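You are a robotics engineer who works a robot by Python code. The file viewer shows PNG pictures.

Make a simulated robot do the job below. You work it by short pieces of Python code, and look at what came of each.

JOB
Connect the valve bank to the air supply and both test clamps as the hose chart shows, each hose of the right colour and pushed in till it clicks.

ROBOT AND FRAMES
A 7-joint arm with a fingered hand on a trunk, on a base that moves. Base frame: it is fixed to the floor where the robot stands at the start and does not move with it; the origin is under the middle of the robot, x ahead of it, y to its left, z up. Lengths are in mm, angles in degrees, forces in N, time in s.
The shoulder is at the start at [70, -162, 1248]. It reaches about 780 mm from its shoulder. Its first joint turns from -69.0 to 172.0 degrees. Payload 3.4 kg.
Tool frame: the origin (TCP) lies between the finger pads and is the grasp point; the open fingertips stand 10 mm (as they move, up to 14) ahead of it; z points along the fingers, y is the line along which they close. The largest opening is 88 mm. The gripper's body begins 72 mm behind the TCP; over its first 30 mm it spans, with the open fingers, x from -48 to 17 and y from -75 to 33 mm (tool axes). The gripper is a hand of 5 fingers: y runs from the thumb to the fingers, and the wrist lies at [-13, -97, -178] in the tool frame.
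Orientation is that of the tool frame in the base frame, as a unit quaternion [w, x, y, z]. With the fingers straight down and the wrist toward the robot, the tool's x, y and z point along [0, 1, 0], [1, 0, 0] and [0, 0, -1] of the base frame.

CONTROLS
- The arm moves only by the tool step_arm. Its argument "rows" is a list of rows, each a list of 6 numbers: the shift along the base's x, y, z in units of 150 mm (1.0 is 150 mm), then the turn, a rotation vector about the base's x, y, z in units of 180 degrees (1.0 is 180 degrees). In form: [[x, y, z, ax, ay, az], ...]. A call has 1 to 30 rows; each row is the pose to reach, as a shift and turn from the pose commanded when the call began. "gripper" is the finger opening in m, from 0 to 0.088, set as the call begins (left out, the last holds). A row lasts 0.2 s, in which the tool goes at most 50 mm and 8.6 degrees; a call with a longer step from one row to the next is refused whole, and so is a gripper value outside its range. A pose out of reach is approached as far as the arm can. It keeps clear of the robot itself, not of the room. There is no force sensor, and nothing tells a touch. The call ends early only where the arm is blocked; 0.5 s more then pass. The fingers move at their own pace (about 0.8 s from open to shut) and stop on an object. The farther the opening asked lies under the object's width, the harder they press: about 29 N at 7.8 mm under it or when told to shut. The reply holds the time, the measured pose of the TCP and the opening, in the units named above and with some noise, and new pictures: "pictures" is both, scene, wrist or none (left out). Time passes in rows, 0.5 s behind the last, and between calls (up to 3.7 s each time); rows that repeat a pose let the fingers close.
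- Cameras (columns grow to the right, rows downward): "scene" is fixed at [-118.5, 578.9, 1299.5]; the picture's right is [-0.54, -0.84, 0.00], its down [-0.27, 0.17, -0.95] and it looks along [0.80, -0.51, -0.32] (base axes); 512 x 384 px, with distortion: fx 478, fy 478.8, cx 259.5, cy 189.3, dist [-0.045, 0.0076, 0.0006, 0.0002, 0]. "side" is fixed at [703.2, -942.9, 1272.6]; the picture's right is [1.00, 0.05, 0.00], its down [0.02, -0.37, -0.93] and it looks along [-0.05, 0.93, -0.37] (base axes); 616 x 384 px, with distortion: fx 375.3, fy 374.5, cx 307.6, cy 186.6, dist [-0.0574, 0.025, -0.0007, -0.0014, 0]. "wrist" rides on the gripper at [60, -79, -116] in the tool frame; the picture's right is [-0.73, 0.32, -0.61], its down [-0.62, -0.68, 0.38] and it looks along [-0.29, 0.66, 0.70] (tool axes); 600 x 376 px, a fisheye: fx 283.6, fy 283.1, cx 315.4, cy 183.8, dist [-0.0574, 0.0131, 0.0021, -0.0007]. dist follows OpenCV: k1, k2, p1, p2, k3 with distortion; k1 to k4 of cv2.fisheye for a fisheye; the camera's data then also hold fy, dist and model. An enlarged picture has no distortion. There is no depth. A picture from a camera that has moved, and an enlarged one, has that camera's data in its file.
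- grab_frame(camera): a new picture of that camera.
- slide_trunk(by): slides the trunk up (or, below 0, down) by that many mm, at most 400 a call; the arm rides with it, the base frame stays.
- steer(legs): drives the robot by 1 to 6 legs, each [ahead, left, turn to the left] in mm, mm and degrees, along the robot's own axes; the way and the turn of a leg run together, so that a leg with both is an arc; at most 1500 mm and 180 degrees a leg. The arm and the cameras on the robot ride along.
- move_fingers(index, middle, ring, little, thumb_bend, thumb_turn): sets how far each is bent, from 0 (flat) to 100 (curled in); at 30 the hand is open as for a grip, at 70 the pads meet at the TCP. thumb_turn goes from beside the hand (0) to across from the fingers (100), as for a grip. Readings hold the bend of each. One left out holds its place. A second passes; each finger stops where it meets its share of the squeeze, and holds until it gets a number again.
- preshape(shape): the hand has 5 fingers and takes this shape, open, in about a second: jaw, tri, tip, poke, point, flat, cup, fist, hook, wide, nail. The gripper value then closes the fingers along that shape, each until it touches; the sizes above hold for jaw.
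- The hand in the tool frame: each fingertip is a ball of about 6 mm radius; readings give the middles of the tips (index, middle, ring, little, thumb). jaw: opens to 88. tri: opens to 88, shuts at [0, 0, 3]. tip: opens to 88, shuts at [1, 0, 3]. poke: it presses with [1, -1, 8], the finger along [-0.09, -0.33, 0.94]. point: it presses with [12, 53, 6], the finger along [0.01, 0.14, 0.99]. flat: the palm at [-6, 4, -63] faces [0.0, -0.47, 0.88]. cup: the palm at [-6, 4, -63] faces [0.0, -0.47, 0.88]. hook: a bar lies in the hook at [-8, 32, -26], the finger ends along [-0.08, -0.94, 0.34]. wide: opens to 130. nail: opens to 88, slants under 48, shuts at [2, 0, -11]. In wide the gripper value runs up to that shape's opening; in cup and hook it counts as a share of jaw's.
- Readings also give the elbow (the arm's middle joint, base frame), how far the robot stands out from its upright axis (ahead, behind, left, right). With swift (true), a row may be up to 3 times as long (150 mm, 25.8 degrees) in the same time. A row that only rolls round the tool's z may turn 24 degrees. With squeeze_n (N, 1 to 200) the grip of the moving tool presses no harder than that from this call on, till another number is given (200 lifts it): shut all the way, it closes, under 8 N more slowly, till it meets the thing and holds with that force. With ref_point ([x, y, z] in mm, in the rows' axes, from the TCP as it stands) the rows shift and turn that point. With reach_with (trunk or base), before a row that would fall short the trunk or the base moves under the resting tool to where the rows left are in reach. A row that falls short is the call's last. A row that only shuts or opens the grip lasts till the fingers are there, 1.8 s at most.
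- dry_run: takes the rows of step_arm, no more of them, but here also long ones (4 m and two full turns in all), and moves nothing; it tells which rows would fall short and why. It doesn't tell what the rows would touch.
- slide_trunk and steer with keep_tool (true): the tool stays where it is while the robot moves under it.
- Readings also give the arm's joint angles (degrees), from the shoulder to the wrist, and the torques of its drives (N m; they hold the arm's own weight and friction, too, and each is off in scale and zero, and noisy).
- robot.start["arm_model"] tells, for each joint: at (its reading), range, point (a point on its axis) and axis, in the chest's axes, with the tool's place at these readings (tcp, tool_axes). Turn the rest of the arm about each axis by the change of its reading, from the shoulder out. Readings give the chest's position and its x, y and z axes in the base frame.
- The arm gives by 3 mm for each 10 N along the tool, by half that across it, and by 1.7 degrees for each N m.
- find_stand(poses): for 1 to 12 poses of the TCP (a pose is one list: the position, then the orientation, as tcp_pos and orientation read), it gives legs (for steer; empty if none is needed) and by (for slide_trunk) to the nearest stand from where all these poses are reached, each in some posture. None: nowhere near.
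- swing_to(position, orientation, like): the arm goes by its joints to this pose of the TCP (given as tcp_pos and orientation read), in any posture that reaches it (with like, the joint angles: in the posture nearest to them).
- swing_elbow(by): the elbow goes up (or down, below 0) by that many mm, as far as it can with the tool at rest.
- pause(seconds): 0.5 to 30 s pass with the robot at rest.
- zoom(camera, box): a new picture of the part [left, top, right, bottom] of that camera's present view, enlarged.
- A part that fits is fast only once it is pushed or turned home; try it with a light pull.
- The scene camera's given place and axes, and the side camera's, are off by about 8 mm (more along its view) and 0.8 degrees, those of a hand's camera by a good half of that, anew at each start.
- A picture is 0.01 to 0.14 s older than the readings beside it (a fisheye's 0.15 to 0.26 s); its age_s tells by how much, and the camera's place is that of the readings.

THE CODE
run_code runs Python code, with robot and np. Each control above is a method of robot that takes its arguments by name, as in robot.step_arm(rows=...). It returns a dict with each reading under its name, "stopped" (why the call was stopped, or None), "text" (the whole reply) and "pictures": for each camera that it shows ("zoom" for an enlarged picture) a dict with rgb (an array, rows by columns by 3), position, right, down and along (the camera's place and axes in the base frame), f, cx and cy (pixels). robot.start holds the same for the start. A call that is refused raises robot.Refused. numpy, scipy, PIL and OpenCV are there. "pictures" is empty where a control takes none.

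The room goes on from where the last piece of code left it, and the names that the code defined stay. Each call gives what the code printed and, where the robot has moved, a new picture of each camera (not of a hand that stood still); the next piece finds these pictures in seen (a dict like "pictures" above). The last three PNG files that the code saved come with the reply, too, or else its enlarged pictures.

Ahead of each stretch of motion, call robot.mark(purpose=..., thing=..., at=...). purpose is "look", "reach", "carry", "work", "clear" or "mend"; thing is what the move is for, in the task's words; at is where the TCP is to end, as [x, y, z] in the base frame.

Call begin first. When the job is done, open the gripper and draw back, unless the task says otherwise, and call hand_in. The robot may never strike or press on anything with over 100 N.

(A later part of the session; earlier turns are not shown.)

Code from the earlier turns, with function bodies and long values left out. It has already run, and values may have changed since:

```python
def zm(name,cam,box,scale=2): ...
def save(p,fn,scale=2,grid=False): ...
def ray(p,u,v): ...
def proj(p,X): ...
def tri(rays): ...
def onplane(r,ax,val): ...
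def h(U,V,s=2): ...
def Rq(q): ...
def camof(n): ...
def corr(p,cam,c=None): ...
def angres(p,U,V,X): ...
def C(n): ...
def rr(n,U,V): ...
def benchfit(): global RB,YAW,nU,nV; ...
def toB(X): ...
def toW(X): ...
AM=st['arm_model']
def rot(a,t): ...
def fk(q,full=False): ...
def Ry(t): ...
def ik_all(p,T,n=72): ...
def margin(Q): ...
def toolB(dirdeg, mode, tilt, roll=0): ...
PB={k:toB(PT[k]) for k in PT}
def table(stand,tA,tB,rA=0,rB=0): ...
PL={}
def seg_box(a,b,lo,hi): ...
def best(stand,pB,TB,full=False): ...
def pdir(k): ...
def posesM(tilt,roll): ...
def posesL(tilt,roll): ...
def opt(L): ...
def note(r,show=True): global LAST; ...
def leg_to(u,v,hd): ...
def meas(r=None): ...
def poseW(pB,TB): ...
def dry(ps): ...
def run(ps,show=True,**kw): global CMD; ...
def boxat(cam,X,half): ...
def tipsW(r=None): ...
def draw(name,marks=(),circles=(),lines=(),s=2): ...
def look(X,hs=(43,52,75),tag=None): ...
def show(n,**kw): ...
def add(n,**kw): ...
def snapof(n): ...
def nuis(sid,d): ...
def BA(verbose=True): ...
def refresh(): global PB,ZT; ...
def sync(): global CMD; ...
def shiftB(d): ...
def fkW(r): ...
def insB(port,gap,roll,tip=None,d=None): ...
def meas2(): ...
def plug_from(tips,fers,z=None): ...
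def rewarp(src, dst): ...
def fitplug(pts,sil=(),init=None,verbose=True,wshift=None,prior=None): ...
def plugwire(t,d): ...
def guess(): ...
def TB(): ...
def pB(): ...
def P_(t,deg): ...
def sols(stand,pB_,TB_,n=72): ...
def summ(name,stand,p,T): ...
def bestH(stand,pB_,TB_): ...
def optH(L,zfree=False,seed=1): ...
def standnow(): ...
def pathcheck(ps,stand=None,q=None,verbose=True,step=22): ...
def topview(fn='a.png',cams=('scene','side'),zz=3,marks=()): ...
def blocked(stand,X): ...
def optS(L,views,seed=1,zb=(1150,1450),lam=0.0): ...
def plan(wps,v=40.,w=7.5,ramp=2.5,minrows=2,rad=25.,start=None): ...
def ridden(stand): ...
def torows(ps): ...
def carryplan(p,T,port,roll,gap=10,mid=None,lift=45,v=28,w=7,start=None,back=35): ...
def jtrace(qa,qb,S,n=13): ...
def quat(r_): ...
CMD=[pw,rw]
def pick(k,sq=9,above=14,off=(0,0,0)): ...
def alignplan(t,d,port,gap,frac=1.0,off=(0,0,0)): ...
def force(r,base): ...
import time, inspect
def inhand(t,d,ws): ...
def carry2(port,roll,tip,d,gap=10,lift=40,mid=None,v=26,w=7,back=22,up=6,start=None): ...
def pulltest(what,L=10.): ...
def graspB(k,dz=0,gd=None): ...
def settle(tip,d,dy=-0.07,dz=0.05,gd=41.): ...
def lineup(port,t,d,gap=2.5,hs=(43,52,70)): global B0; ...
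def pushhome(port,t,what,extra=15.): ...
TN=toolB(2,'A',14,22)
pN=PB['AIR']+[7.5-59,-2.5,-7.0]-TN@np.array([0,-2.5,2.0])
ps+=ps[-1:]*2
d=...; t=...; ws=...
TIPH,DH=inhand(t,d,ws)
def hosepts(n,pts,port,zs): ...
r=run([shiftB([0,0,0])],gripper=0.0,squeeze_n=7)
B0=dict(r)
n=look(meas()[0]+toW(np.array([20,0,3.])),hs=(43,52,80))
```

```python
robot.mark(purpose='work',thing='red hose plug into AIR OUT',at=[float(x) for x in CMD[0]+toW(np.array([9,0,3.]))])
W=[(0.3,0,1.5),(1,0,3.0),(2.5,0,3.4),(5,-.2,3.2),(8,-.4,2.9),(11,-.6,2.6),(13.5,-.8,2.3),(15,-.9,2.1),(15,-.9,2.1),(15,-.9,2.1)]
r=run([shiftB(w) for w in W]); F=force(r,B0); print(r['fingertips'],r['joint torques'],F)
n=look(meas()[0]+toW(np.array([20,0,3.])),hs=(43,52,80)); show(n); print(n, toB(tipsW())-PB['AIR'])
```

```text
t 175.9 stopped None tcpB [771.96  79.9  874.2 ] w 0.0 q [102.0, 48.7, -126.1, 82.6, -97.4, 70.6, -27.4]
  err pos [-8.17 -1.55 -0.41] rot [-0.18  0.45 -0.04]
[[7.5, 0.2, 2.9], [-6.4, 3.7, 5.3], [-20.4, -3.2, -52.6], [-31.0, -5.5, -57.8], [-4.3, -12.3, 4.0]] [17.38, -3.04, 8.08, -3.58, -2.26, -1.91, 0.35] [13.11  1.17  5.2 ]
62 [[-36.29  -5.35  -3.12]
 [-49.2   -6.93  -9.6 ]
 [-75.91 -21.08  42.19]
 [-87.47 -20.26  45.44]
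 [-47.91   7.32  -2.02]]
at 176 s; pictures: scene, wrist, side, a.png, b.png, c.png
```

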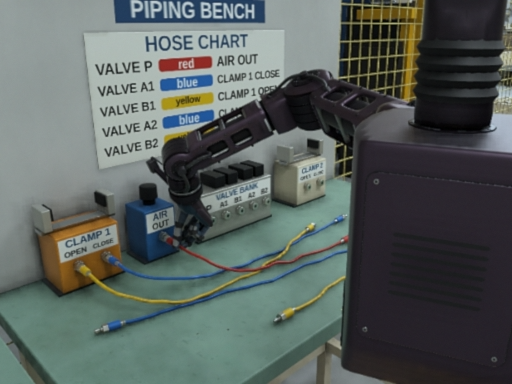

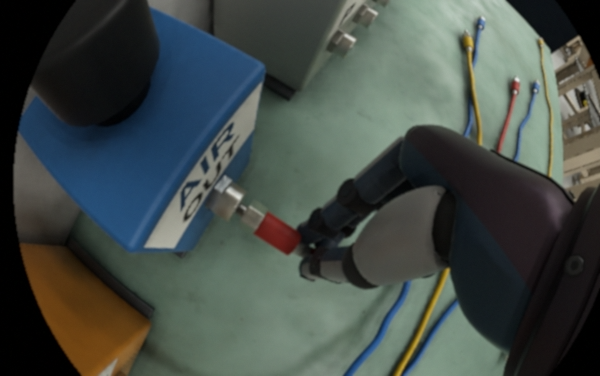

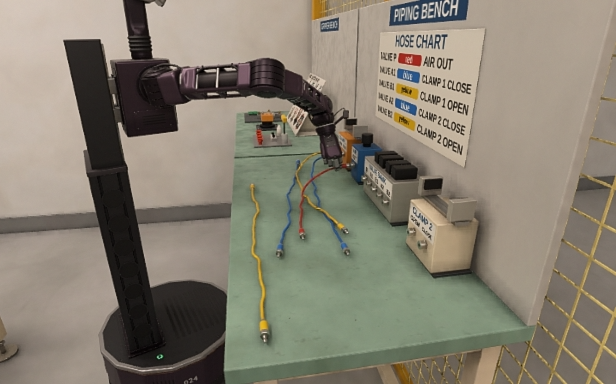

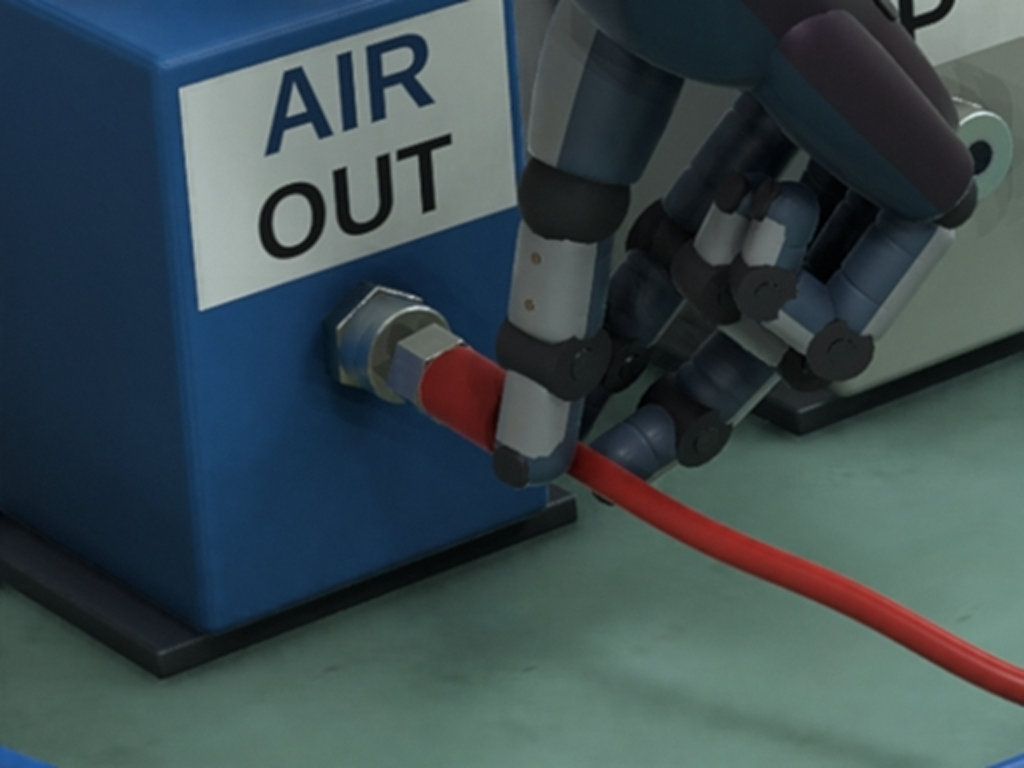

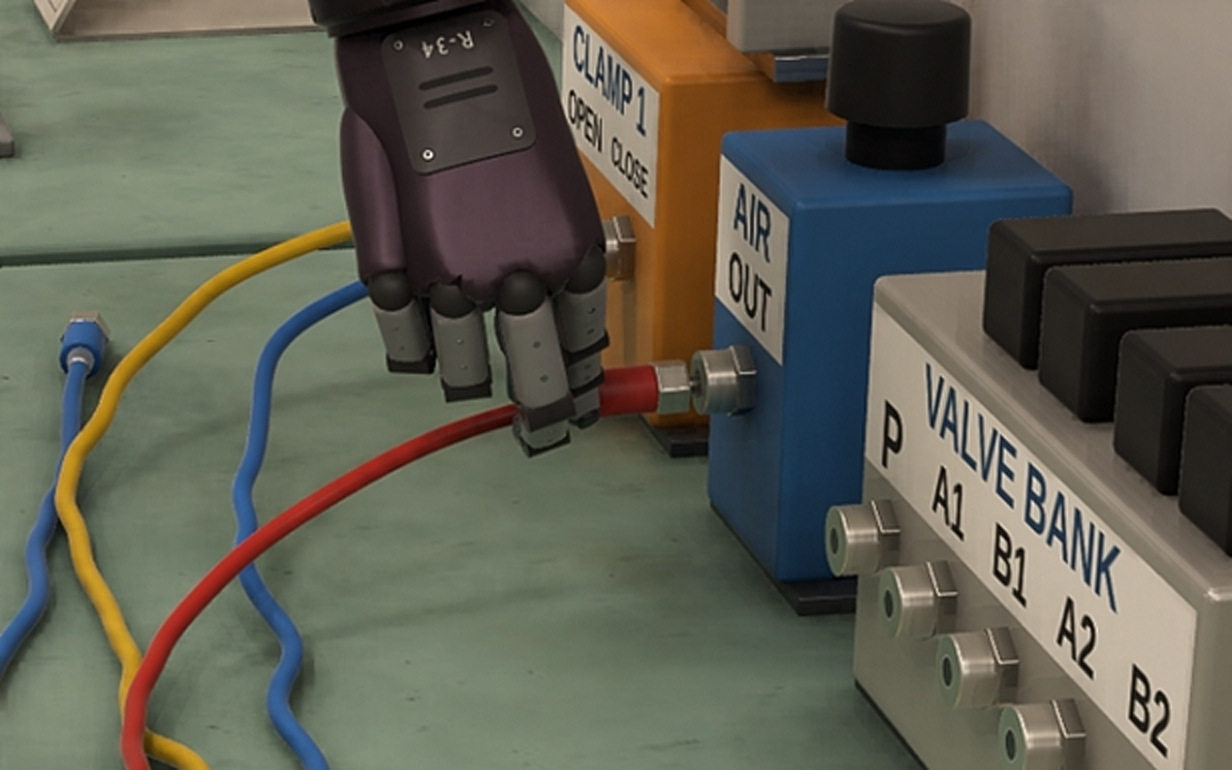

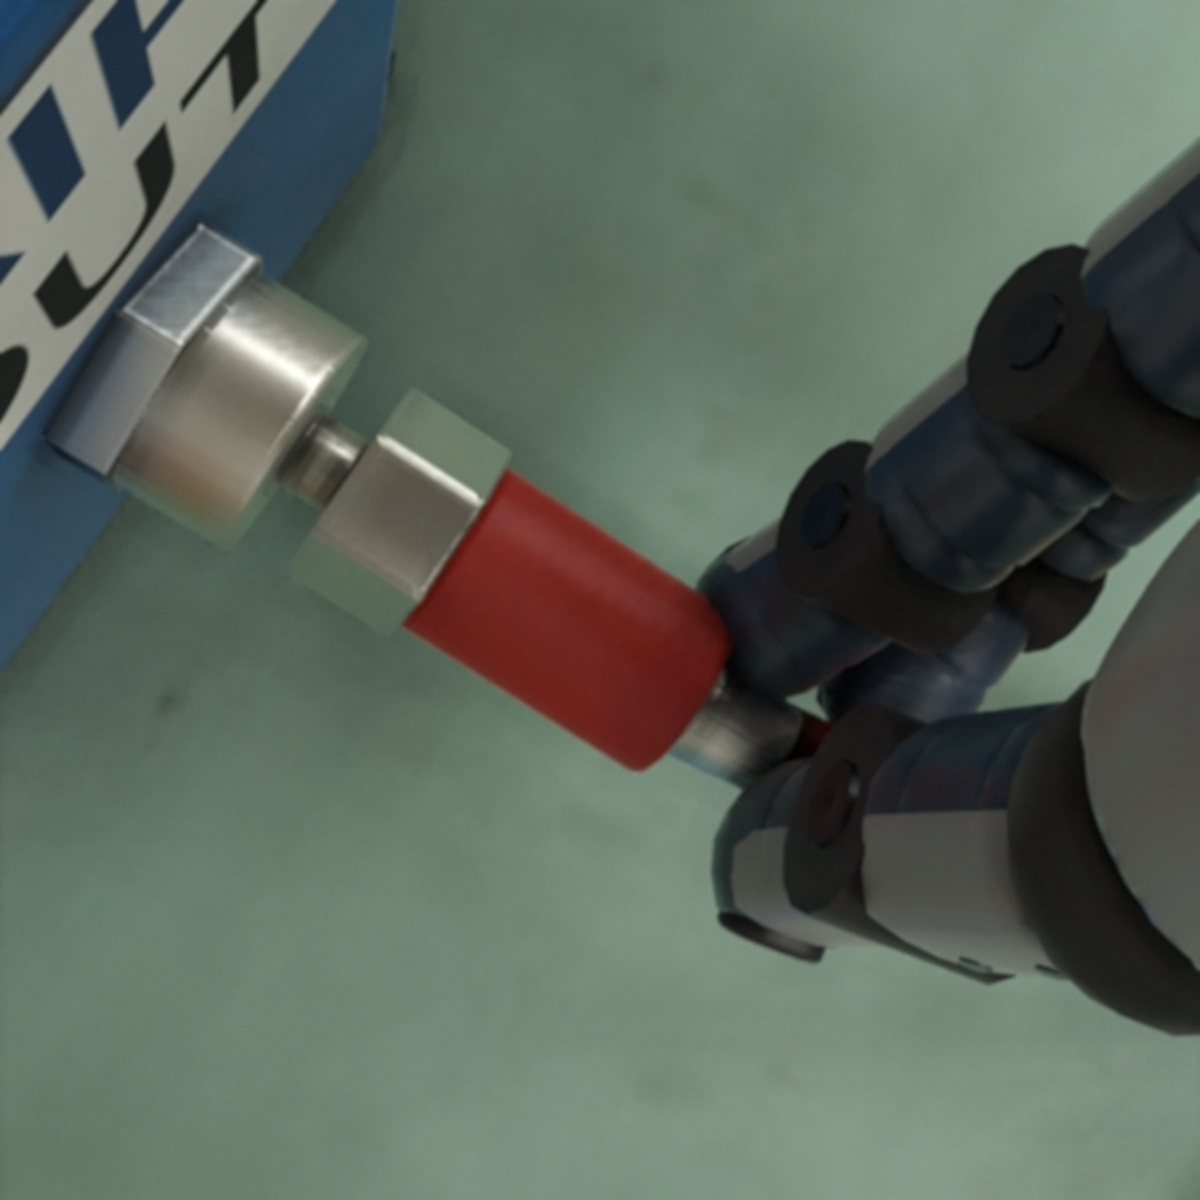

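```python
r=run([shiftB([x,-0.08*x,0.16*x]) for x in (1.5,3.5,5,5,5)]); print(r['fingertips'],r['joint torques'],force(r,B0))
n=look(meas()[0]+toW(np.array([20,0,3.])),hs=(43,52,80)); show(n); print(n, toB(tipsW())-PB['AIR'])
```

```text
t 177.0 stopped None tcpB [777.62  78.64 877.8 ] w 0.0 q [101.6, 48.1, -125.7, 80.8, -96.7, 70.7, -28.7]
  err pos [-7.51 -2.42  2.39] rot [-0.18  0.45 -0.04]
[[7.5, 0.2, 2.9], [-6.4, 3.7, 5.3], [-20.4, -3.2, -52.6], [-31.0, -5.5, -57.8], [-4.3, -12.3, 4.0]] [17.86, -3.79, 8.71, -4.44, -2.62, -2.54, 0.38] [16.7   2.29  4.97]
63 [[-30.63  -6.62   0.48]
 [-43.54  -8.19  -6.  ]
 [-70.25 -22.35  45.79]
 [-81.81 -21.53  49.04]
 [-42.25   6.05   1.58]]
at 177 s; pictures: scene, wrist, side, a.png, b.png, c.png
```

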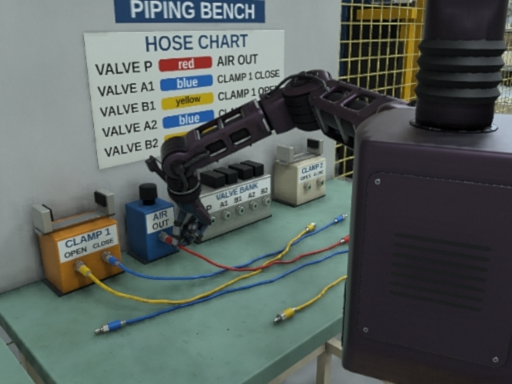

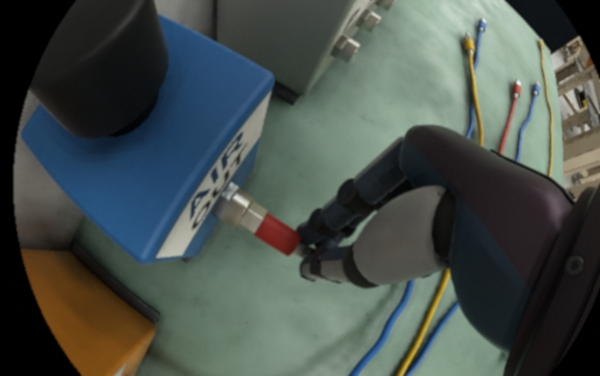

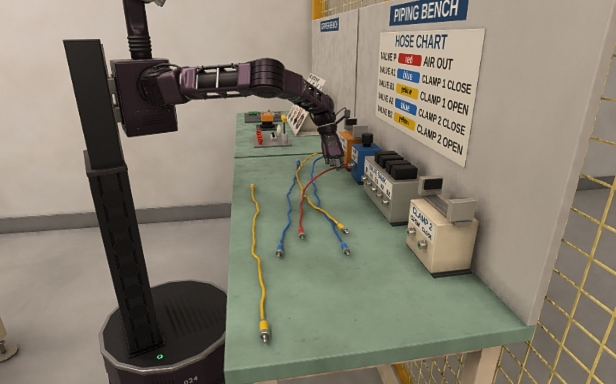

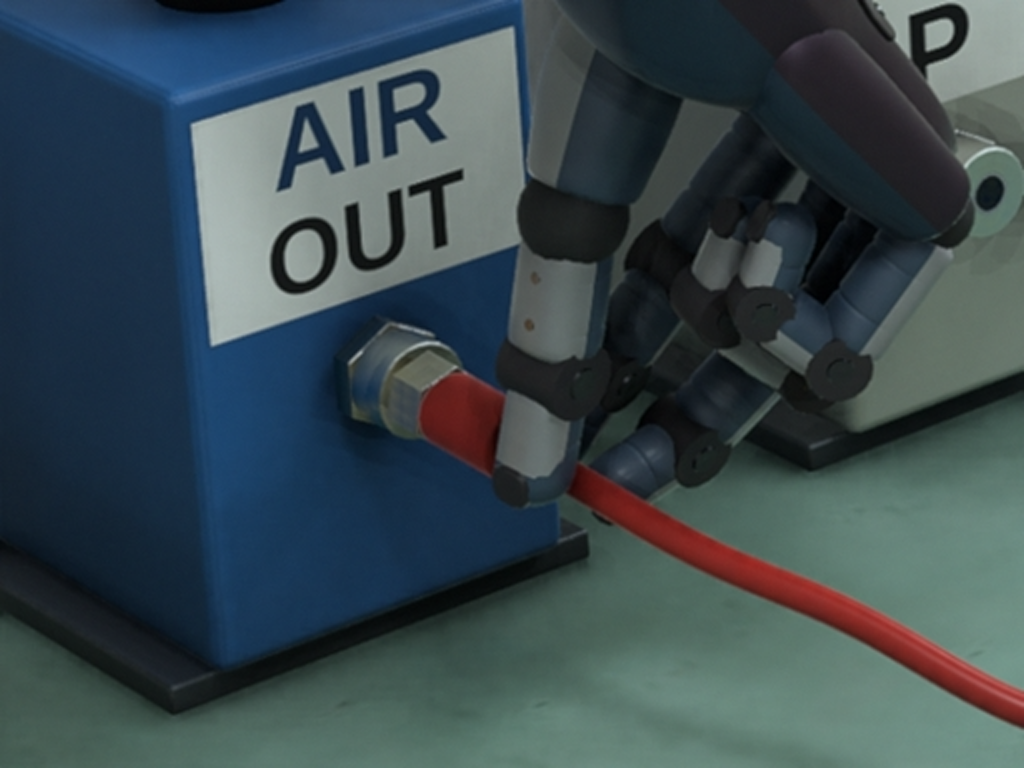

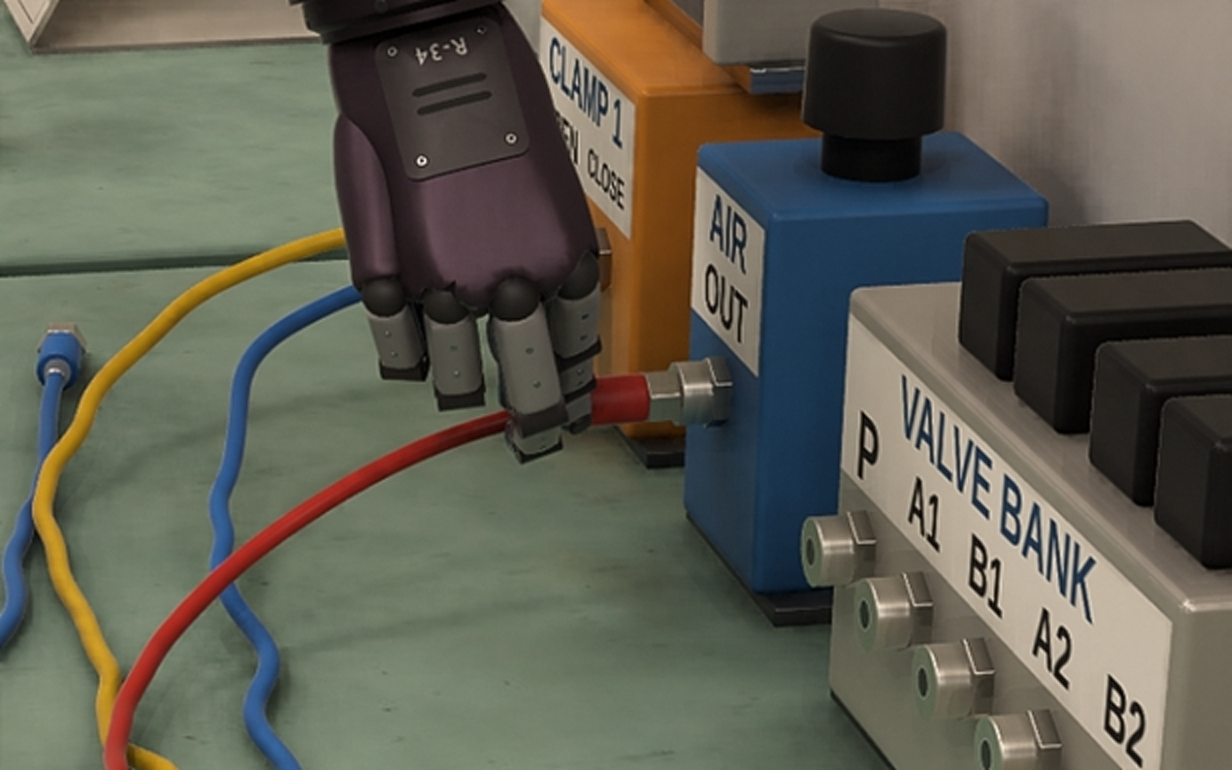

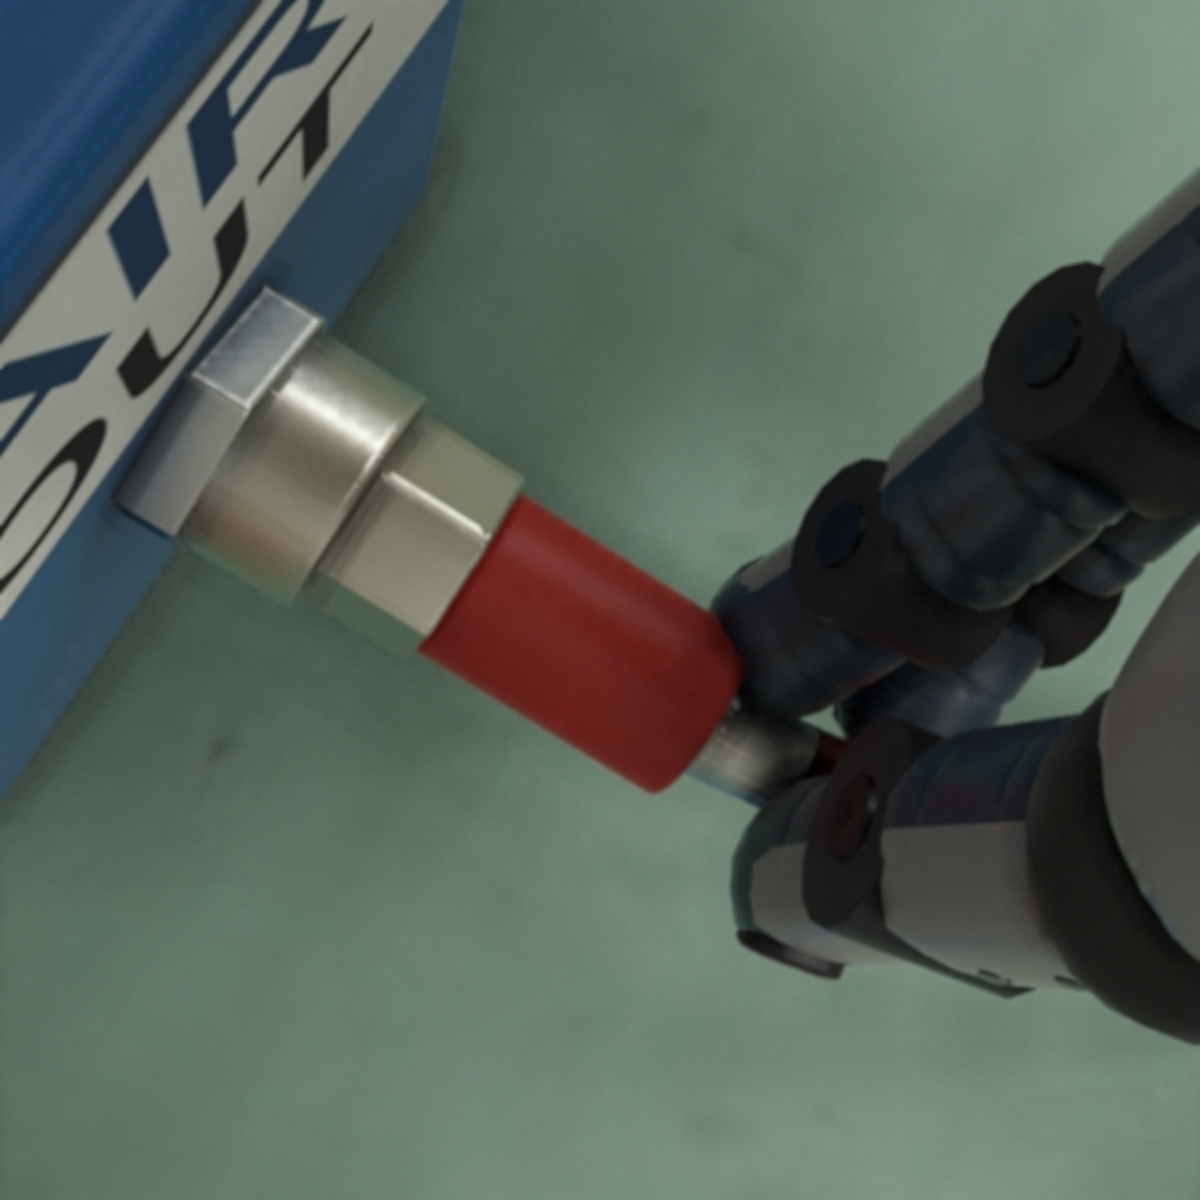

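```python
r=pulltest('the red hose at AIR OUT',L=14.5)
n=look(meas()[0]+toW(np.array([20,0,3.])),hs=(43,52,80)); show(n); print(n)
topview('a.png')
```

```text
t 178.9 stopped None tcpB [773.54  80.98 878.4 ] w 0.0 q [102.8, 49.4, -125.9, 84.7, -98.5, 71.1, -25.6]
  err pos [ 2.9  -0.5   1.25] rot [ 0.01 -0.03 -0.1 ]
[[7.8, 1.9, 2.0], [-6.4, 3.7, 5.3], [-20.4, -3.2, -52.6], [-31.0, -5.5, -57.8], [-3.6, -10.1, 4.3]] [10.64, -2.35, 5.09, 1.11, 0.9, 0.12, -0.27] [-5.48  0.76 -3.54]
64
at 180 s; pictures: scene, wrist, side, b.png, c.png, a.png
```

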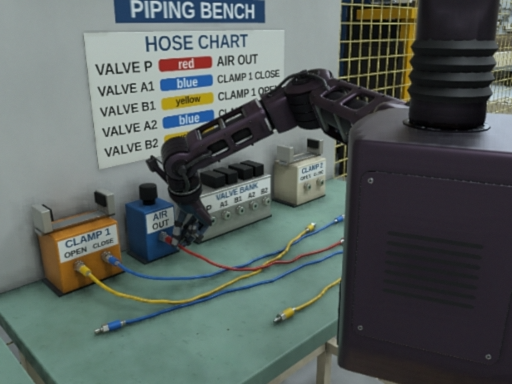

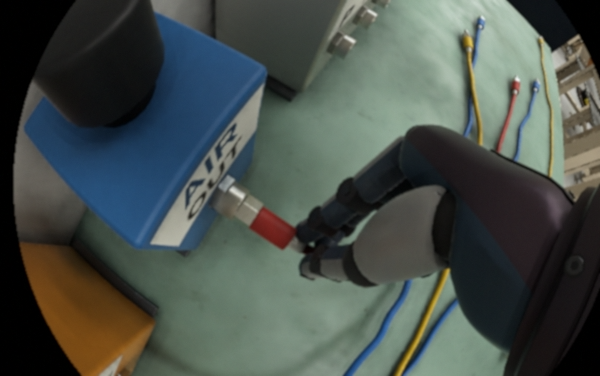

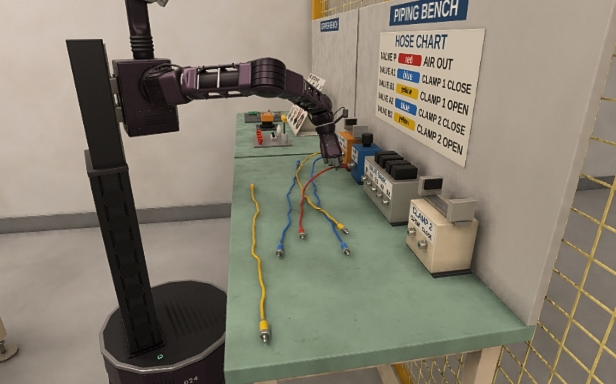

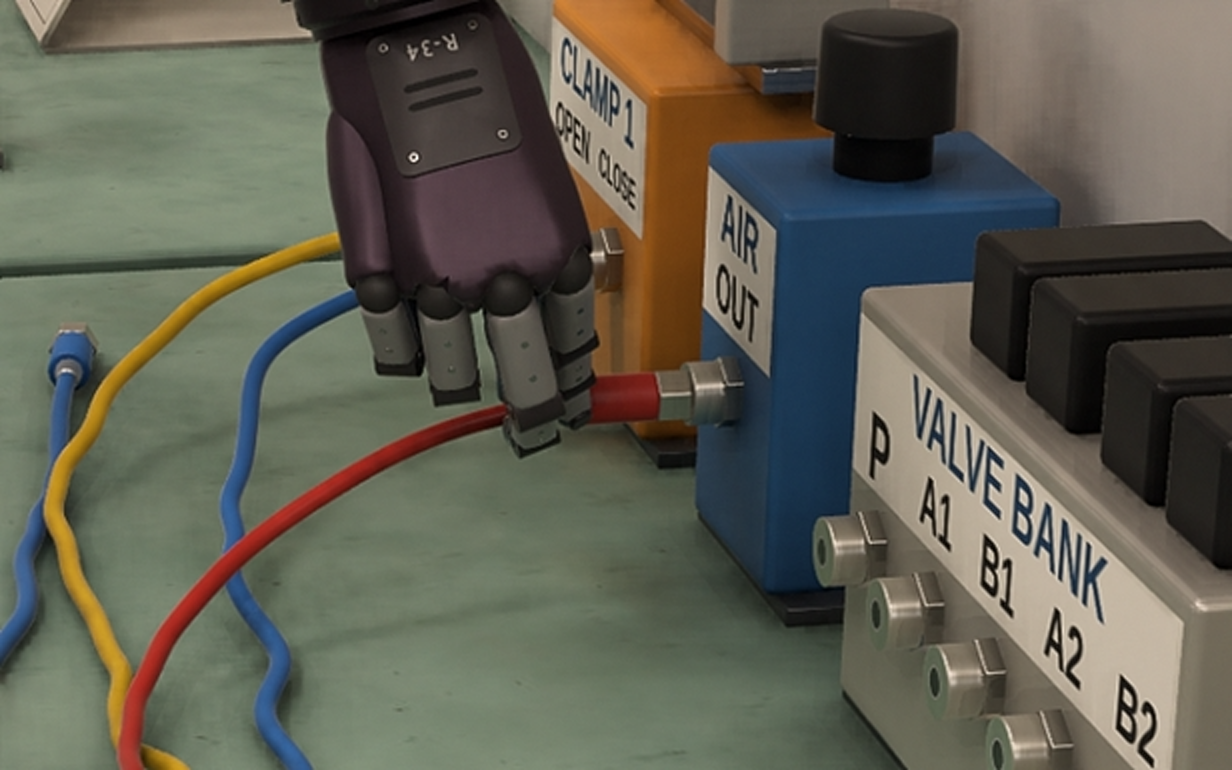

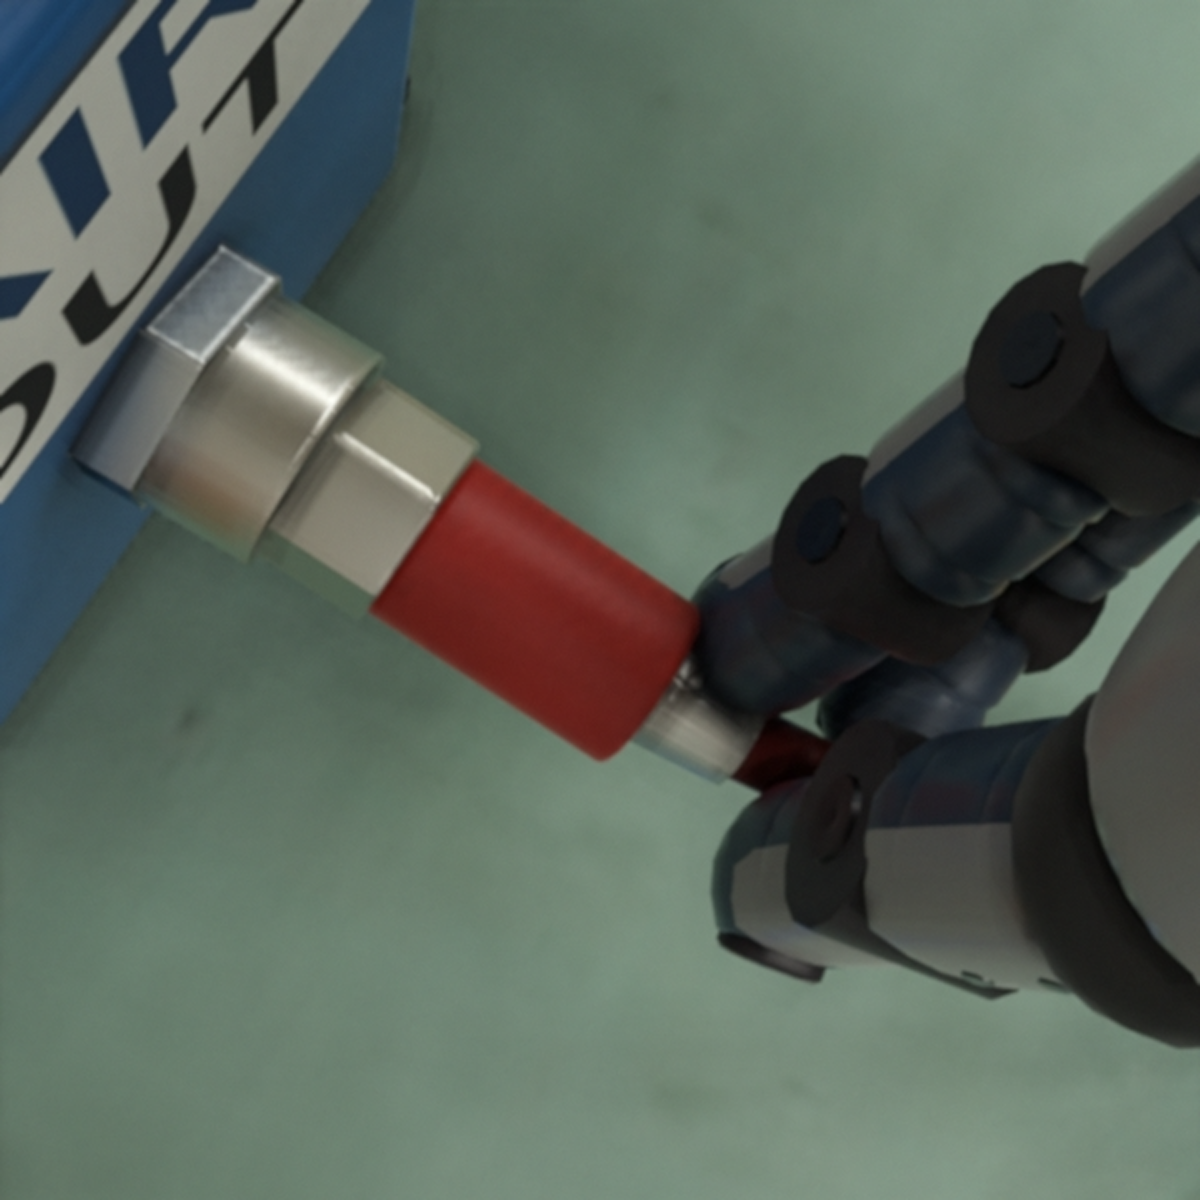

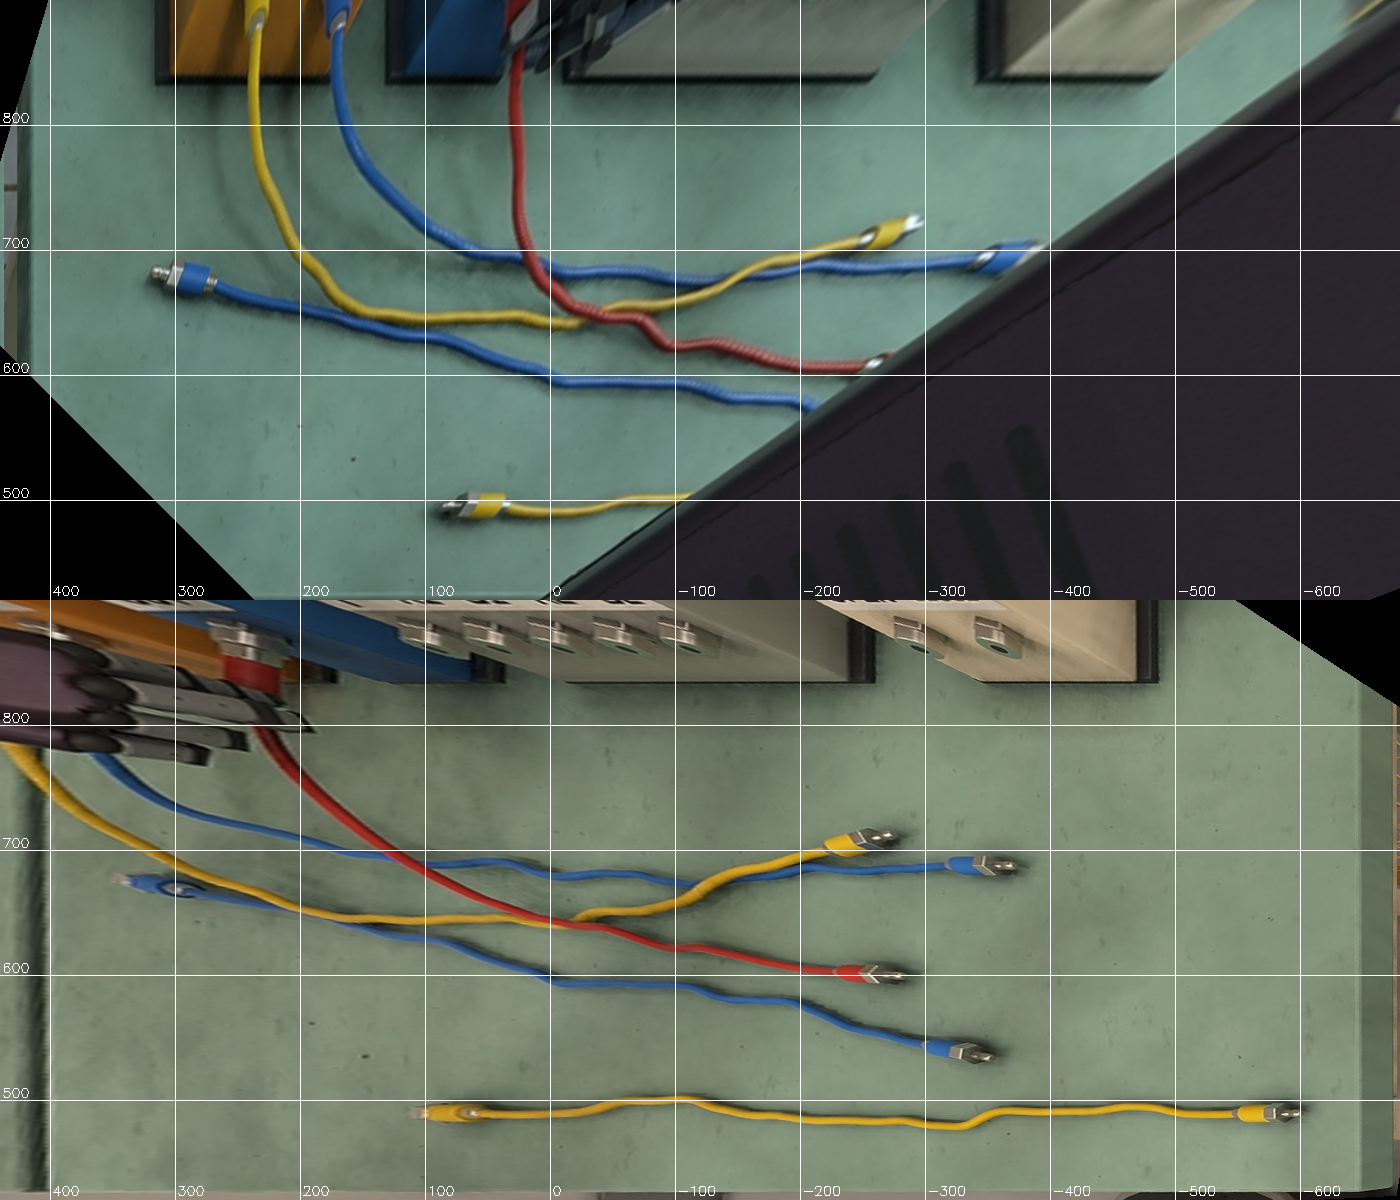

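```python
PL['RR']=(np.array([599.,-292,829.3]),np.array([-.03,-1,0])); PL['Y2R']=(np.array([712.,-285,829.3]),np.array([.2,-.98,0])); PL['BbR']=(np.array([687.,-381,829.3]),np.array([0,-1.,0]))
n=look(toW(np.array([660,-300,829.])),hs=(50,52,52)); show(n,lines=sum([plugwire(*PL[k]) for k in ('RR','Y2R','BbR')],[])); print(n)
```

```text
65
at 180 s; pictures: a.png, b.png, c.png
```

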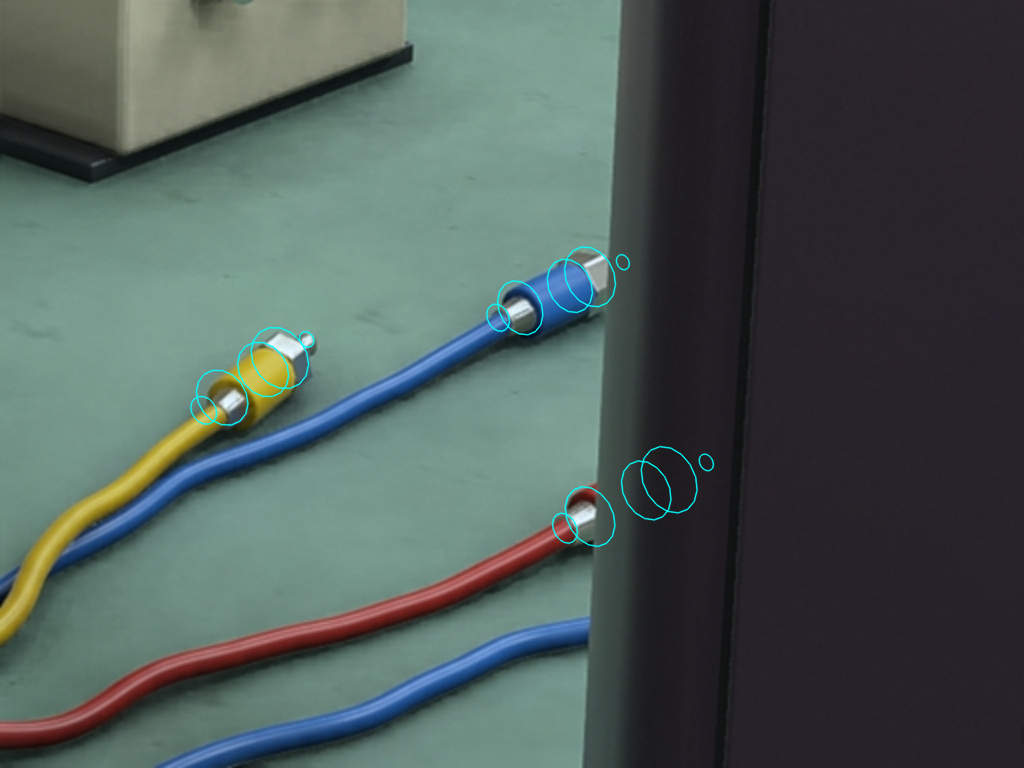

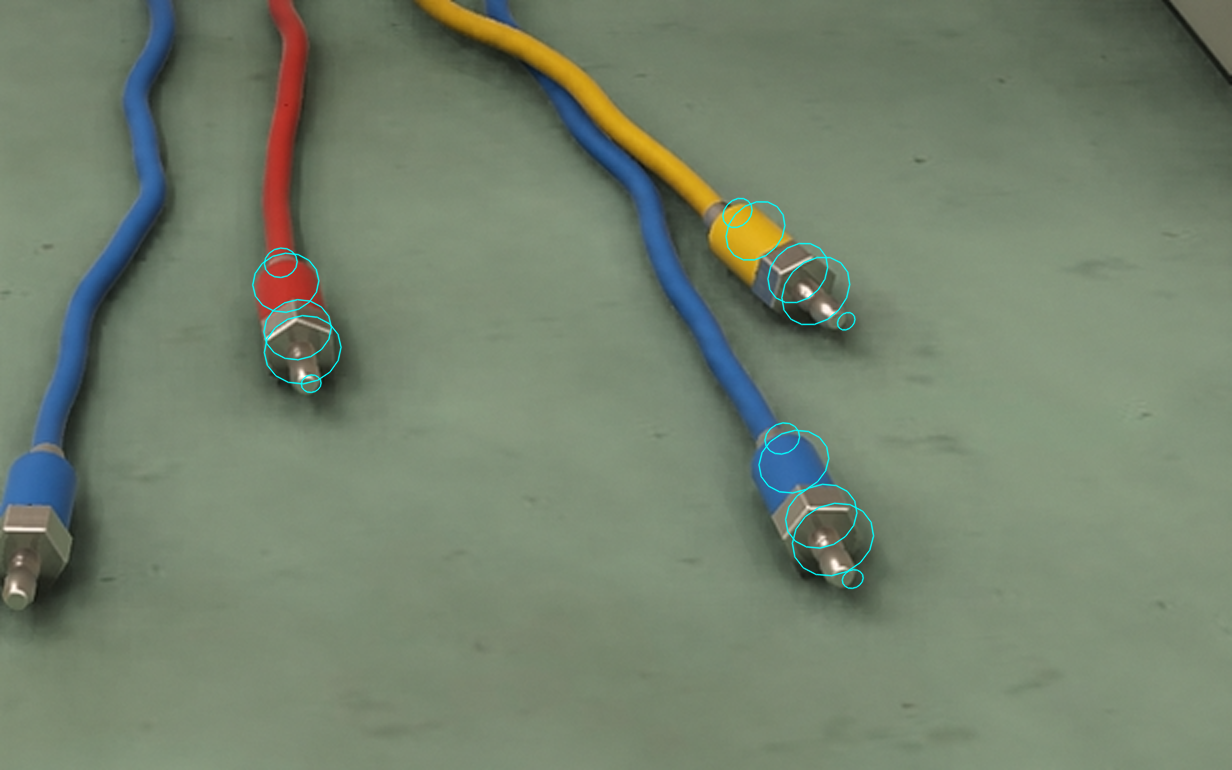

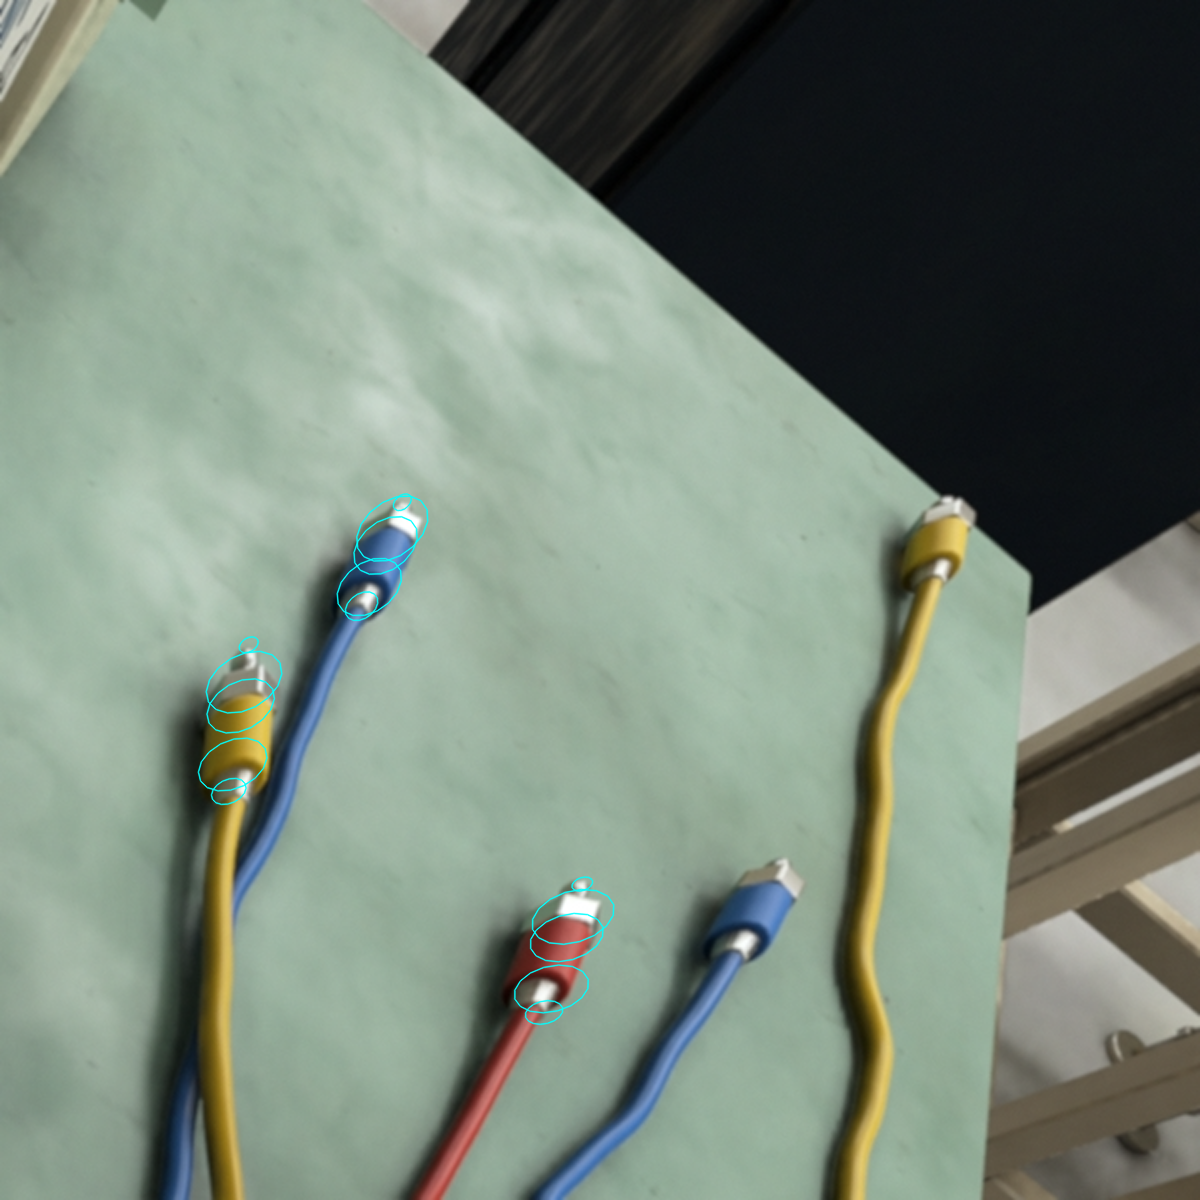

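```python
PL['RR']=fitplug([('s65',307,386,0),('s65',299,348,14),('s65',280,265,52),('c65',577,522,52),('w65',535,1006,52),('w65',581,887,0)],sil=[('s65',259,290),('s65',319,290)],init=PL['RR'])[:2]
PL['Y2R']=fitplug([('s65',838,323,0),('s65',800,285,14),('s65',718,215,52),('c65',222,411,52),('c65',308,345,0),('w65',233,797,52)],sil=[('s65',730,262),('s65',775,224)],init=PL['Y2R'])[:2]
PL['BbR']=fitplug([('s65',847,580,0),('s65',822,537,14),('s65',773,440,52),('c65',510,319,52),('w65',360,608,52)],sil=[('s65',760,487),('s65',822,468),('c65',545,273),('c65',565,325)],init=PL['BbR'])[:2]
show(65,lines=sum([plugwire(*PL[k]) for k in ('RR','Y2R','BbR')],[]))
TIP0=np.array([40.,-5,9.5]); D0=np.array([.985,-.06,.15]); D0/=np.linalg.norm(D0)
print(AM if len(str(AM))<1500 else '')
def alts(port,rolls=(12,20,28)): return [insB(port,-8,r_,TIP0,D0) for r_ in rolls]
L=[('RR',[graspB('RR')]),('P',alts('P')),('BbR',[graspB('BbR')]),('A1',alts('A1')),('Y2R',[graspB('Y2R')]),('B1',alts('B1'))]
t0=time.time()
for sd in (1,2,3): optS(L,[PB['A1']],seed=sd)
print(time.time()-t0)
```

```text
tip [ 597.11 -295.15  830.68] yaw,pitch [-93.94   0.4 ] wshift [-0.27 -0.3   3.  ] sd [0.23 0.37 0.31 0.31 0.34] maxres 3.3
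tip [ 710.44 -284.34  828.94] yaw,pitch [-74.83  -1.27] wshift [-2.64  0.12  1.25] sd [0.24 0.27 0.26 0.42 0.42] maxres 3.5
tip [ 685.24 -381.93  829.91] yaw,pitch [-89.21   0.73] wshift [-1.86  0.13  0.86] sd [0.33 0.39 0.42 0.49 0.58] maxres 2.9
{'at': [151.86, -6.85, -84.64, 117.08, -66.93, 80.79, -56.8], 'range': [[-66.0, 170.0], [-23.0, 147.0], [-147.0, 147.0], [2.0, 144.0], [-164.0, 164.0], [-81.0, 81.0], [-172.0, 172.0]], 'point': [[69.9, -94.7, 0.0], [69.9, -161.2, 0.1], [113.3, -150.1, 81.2], [210.7, -96.1, 268.8], [192.6, -11.2, 252.4], [132.9, 135.4, 172.0], [166.0, 135.4, 128.1]], 'axis': [[0.0, -1.0, 0.0004], [0.8818, -0.0002, -0.4716], [0.4683, 0.1197, 0.8754], [-0.8727, -0.0926, 0.4794], [-0.3364, 0.8257, -0.4528], [-0.6676, -0.5483, -0.5037], [0.6017, 0.0011, -0.7987]], 'slides': [False, False, False, False, False, False, False], 'tcp': [229.8, 148.2, -5.8], 'tool_axes': [[-0.0013, 1.0, 0.0004], [1.0, 0.0013, -0.0001], [-0.0001, 0.0004, -1.0]]}
[ 289.  -57.   59. 1357.] {'RR': (52, 0), 'P': (34, 2), 'BbR': (35, 0), 'A1': (36, 2), 'Y2R': (36, 0), 'B1': (34, 2)} view 207
[ 325. -192.   59. 1442.] {'RR': (48, 0), 'P': (34, 2), 'BbR': (33, 0), 'A1': (33, 2), 'Y2R': (33, 0), 'B1': (34, 2)} view 342
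[ 331. -204.   60. 1443.] {'RR': (49, 0), 'P': (33, 2), 'BbR': (35, 0), 'A1': (33, 2), 'Y2R': (34, 0), 'B1': (33, 2)} view 351
20.730249643325806
at 180 s; pictures: a.png, b.png, c.png
```

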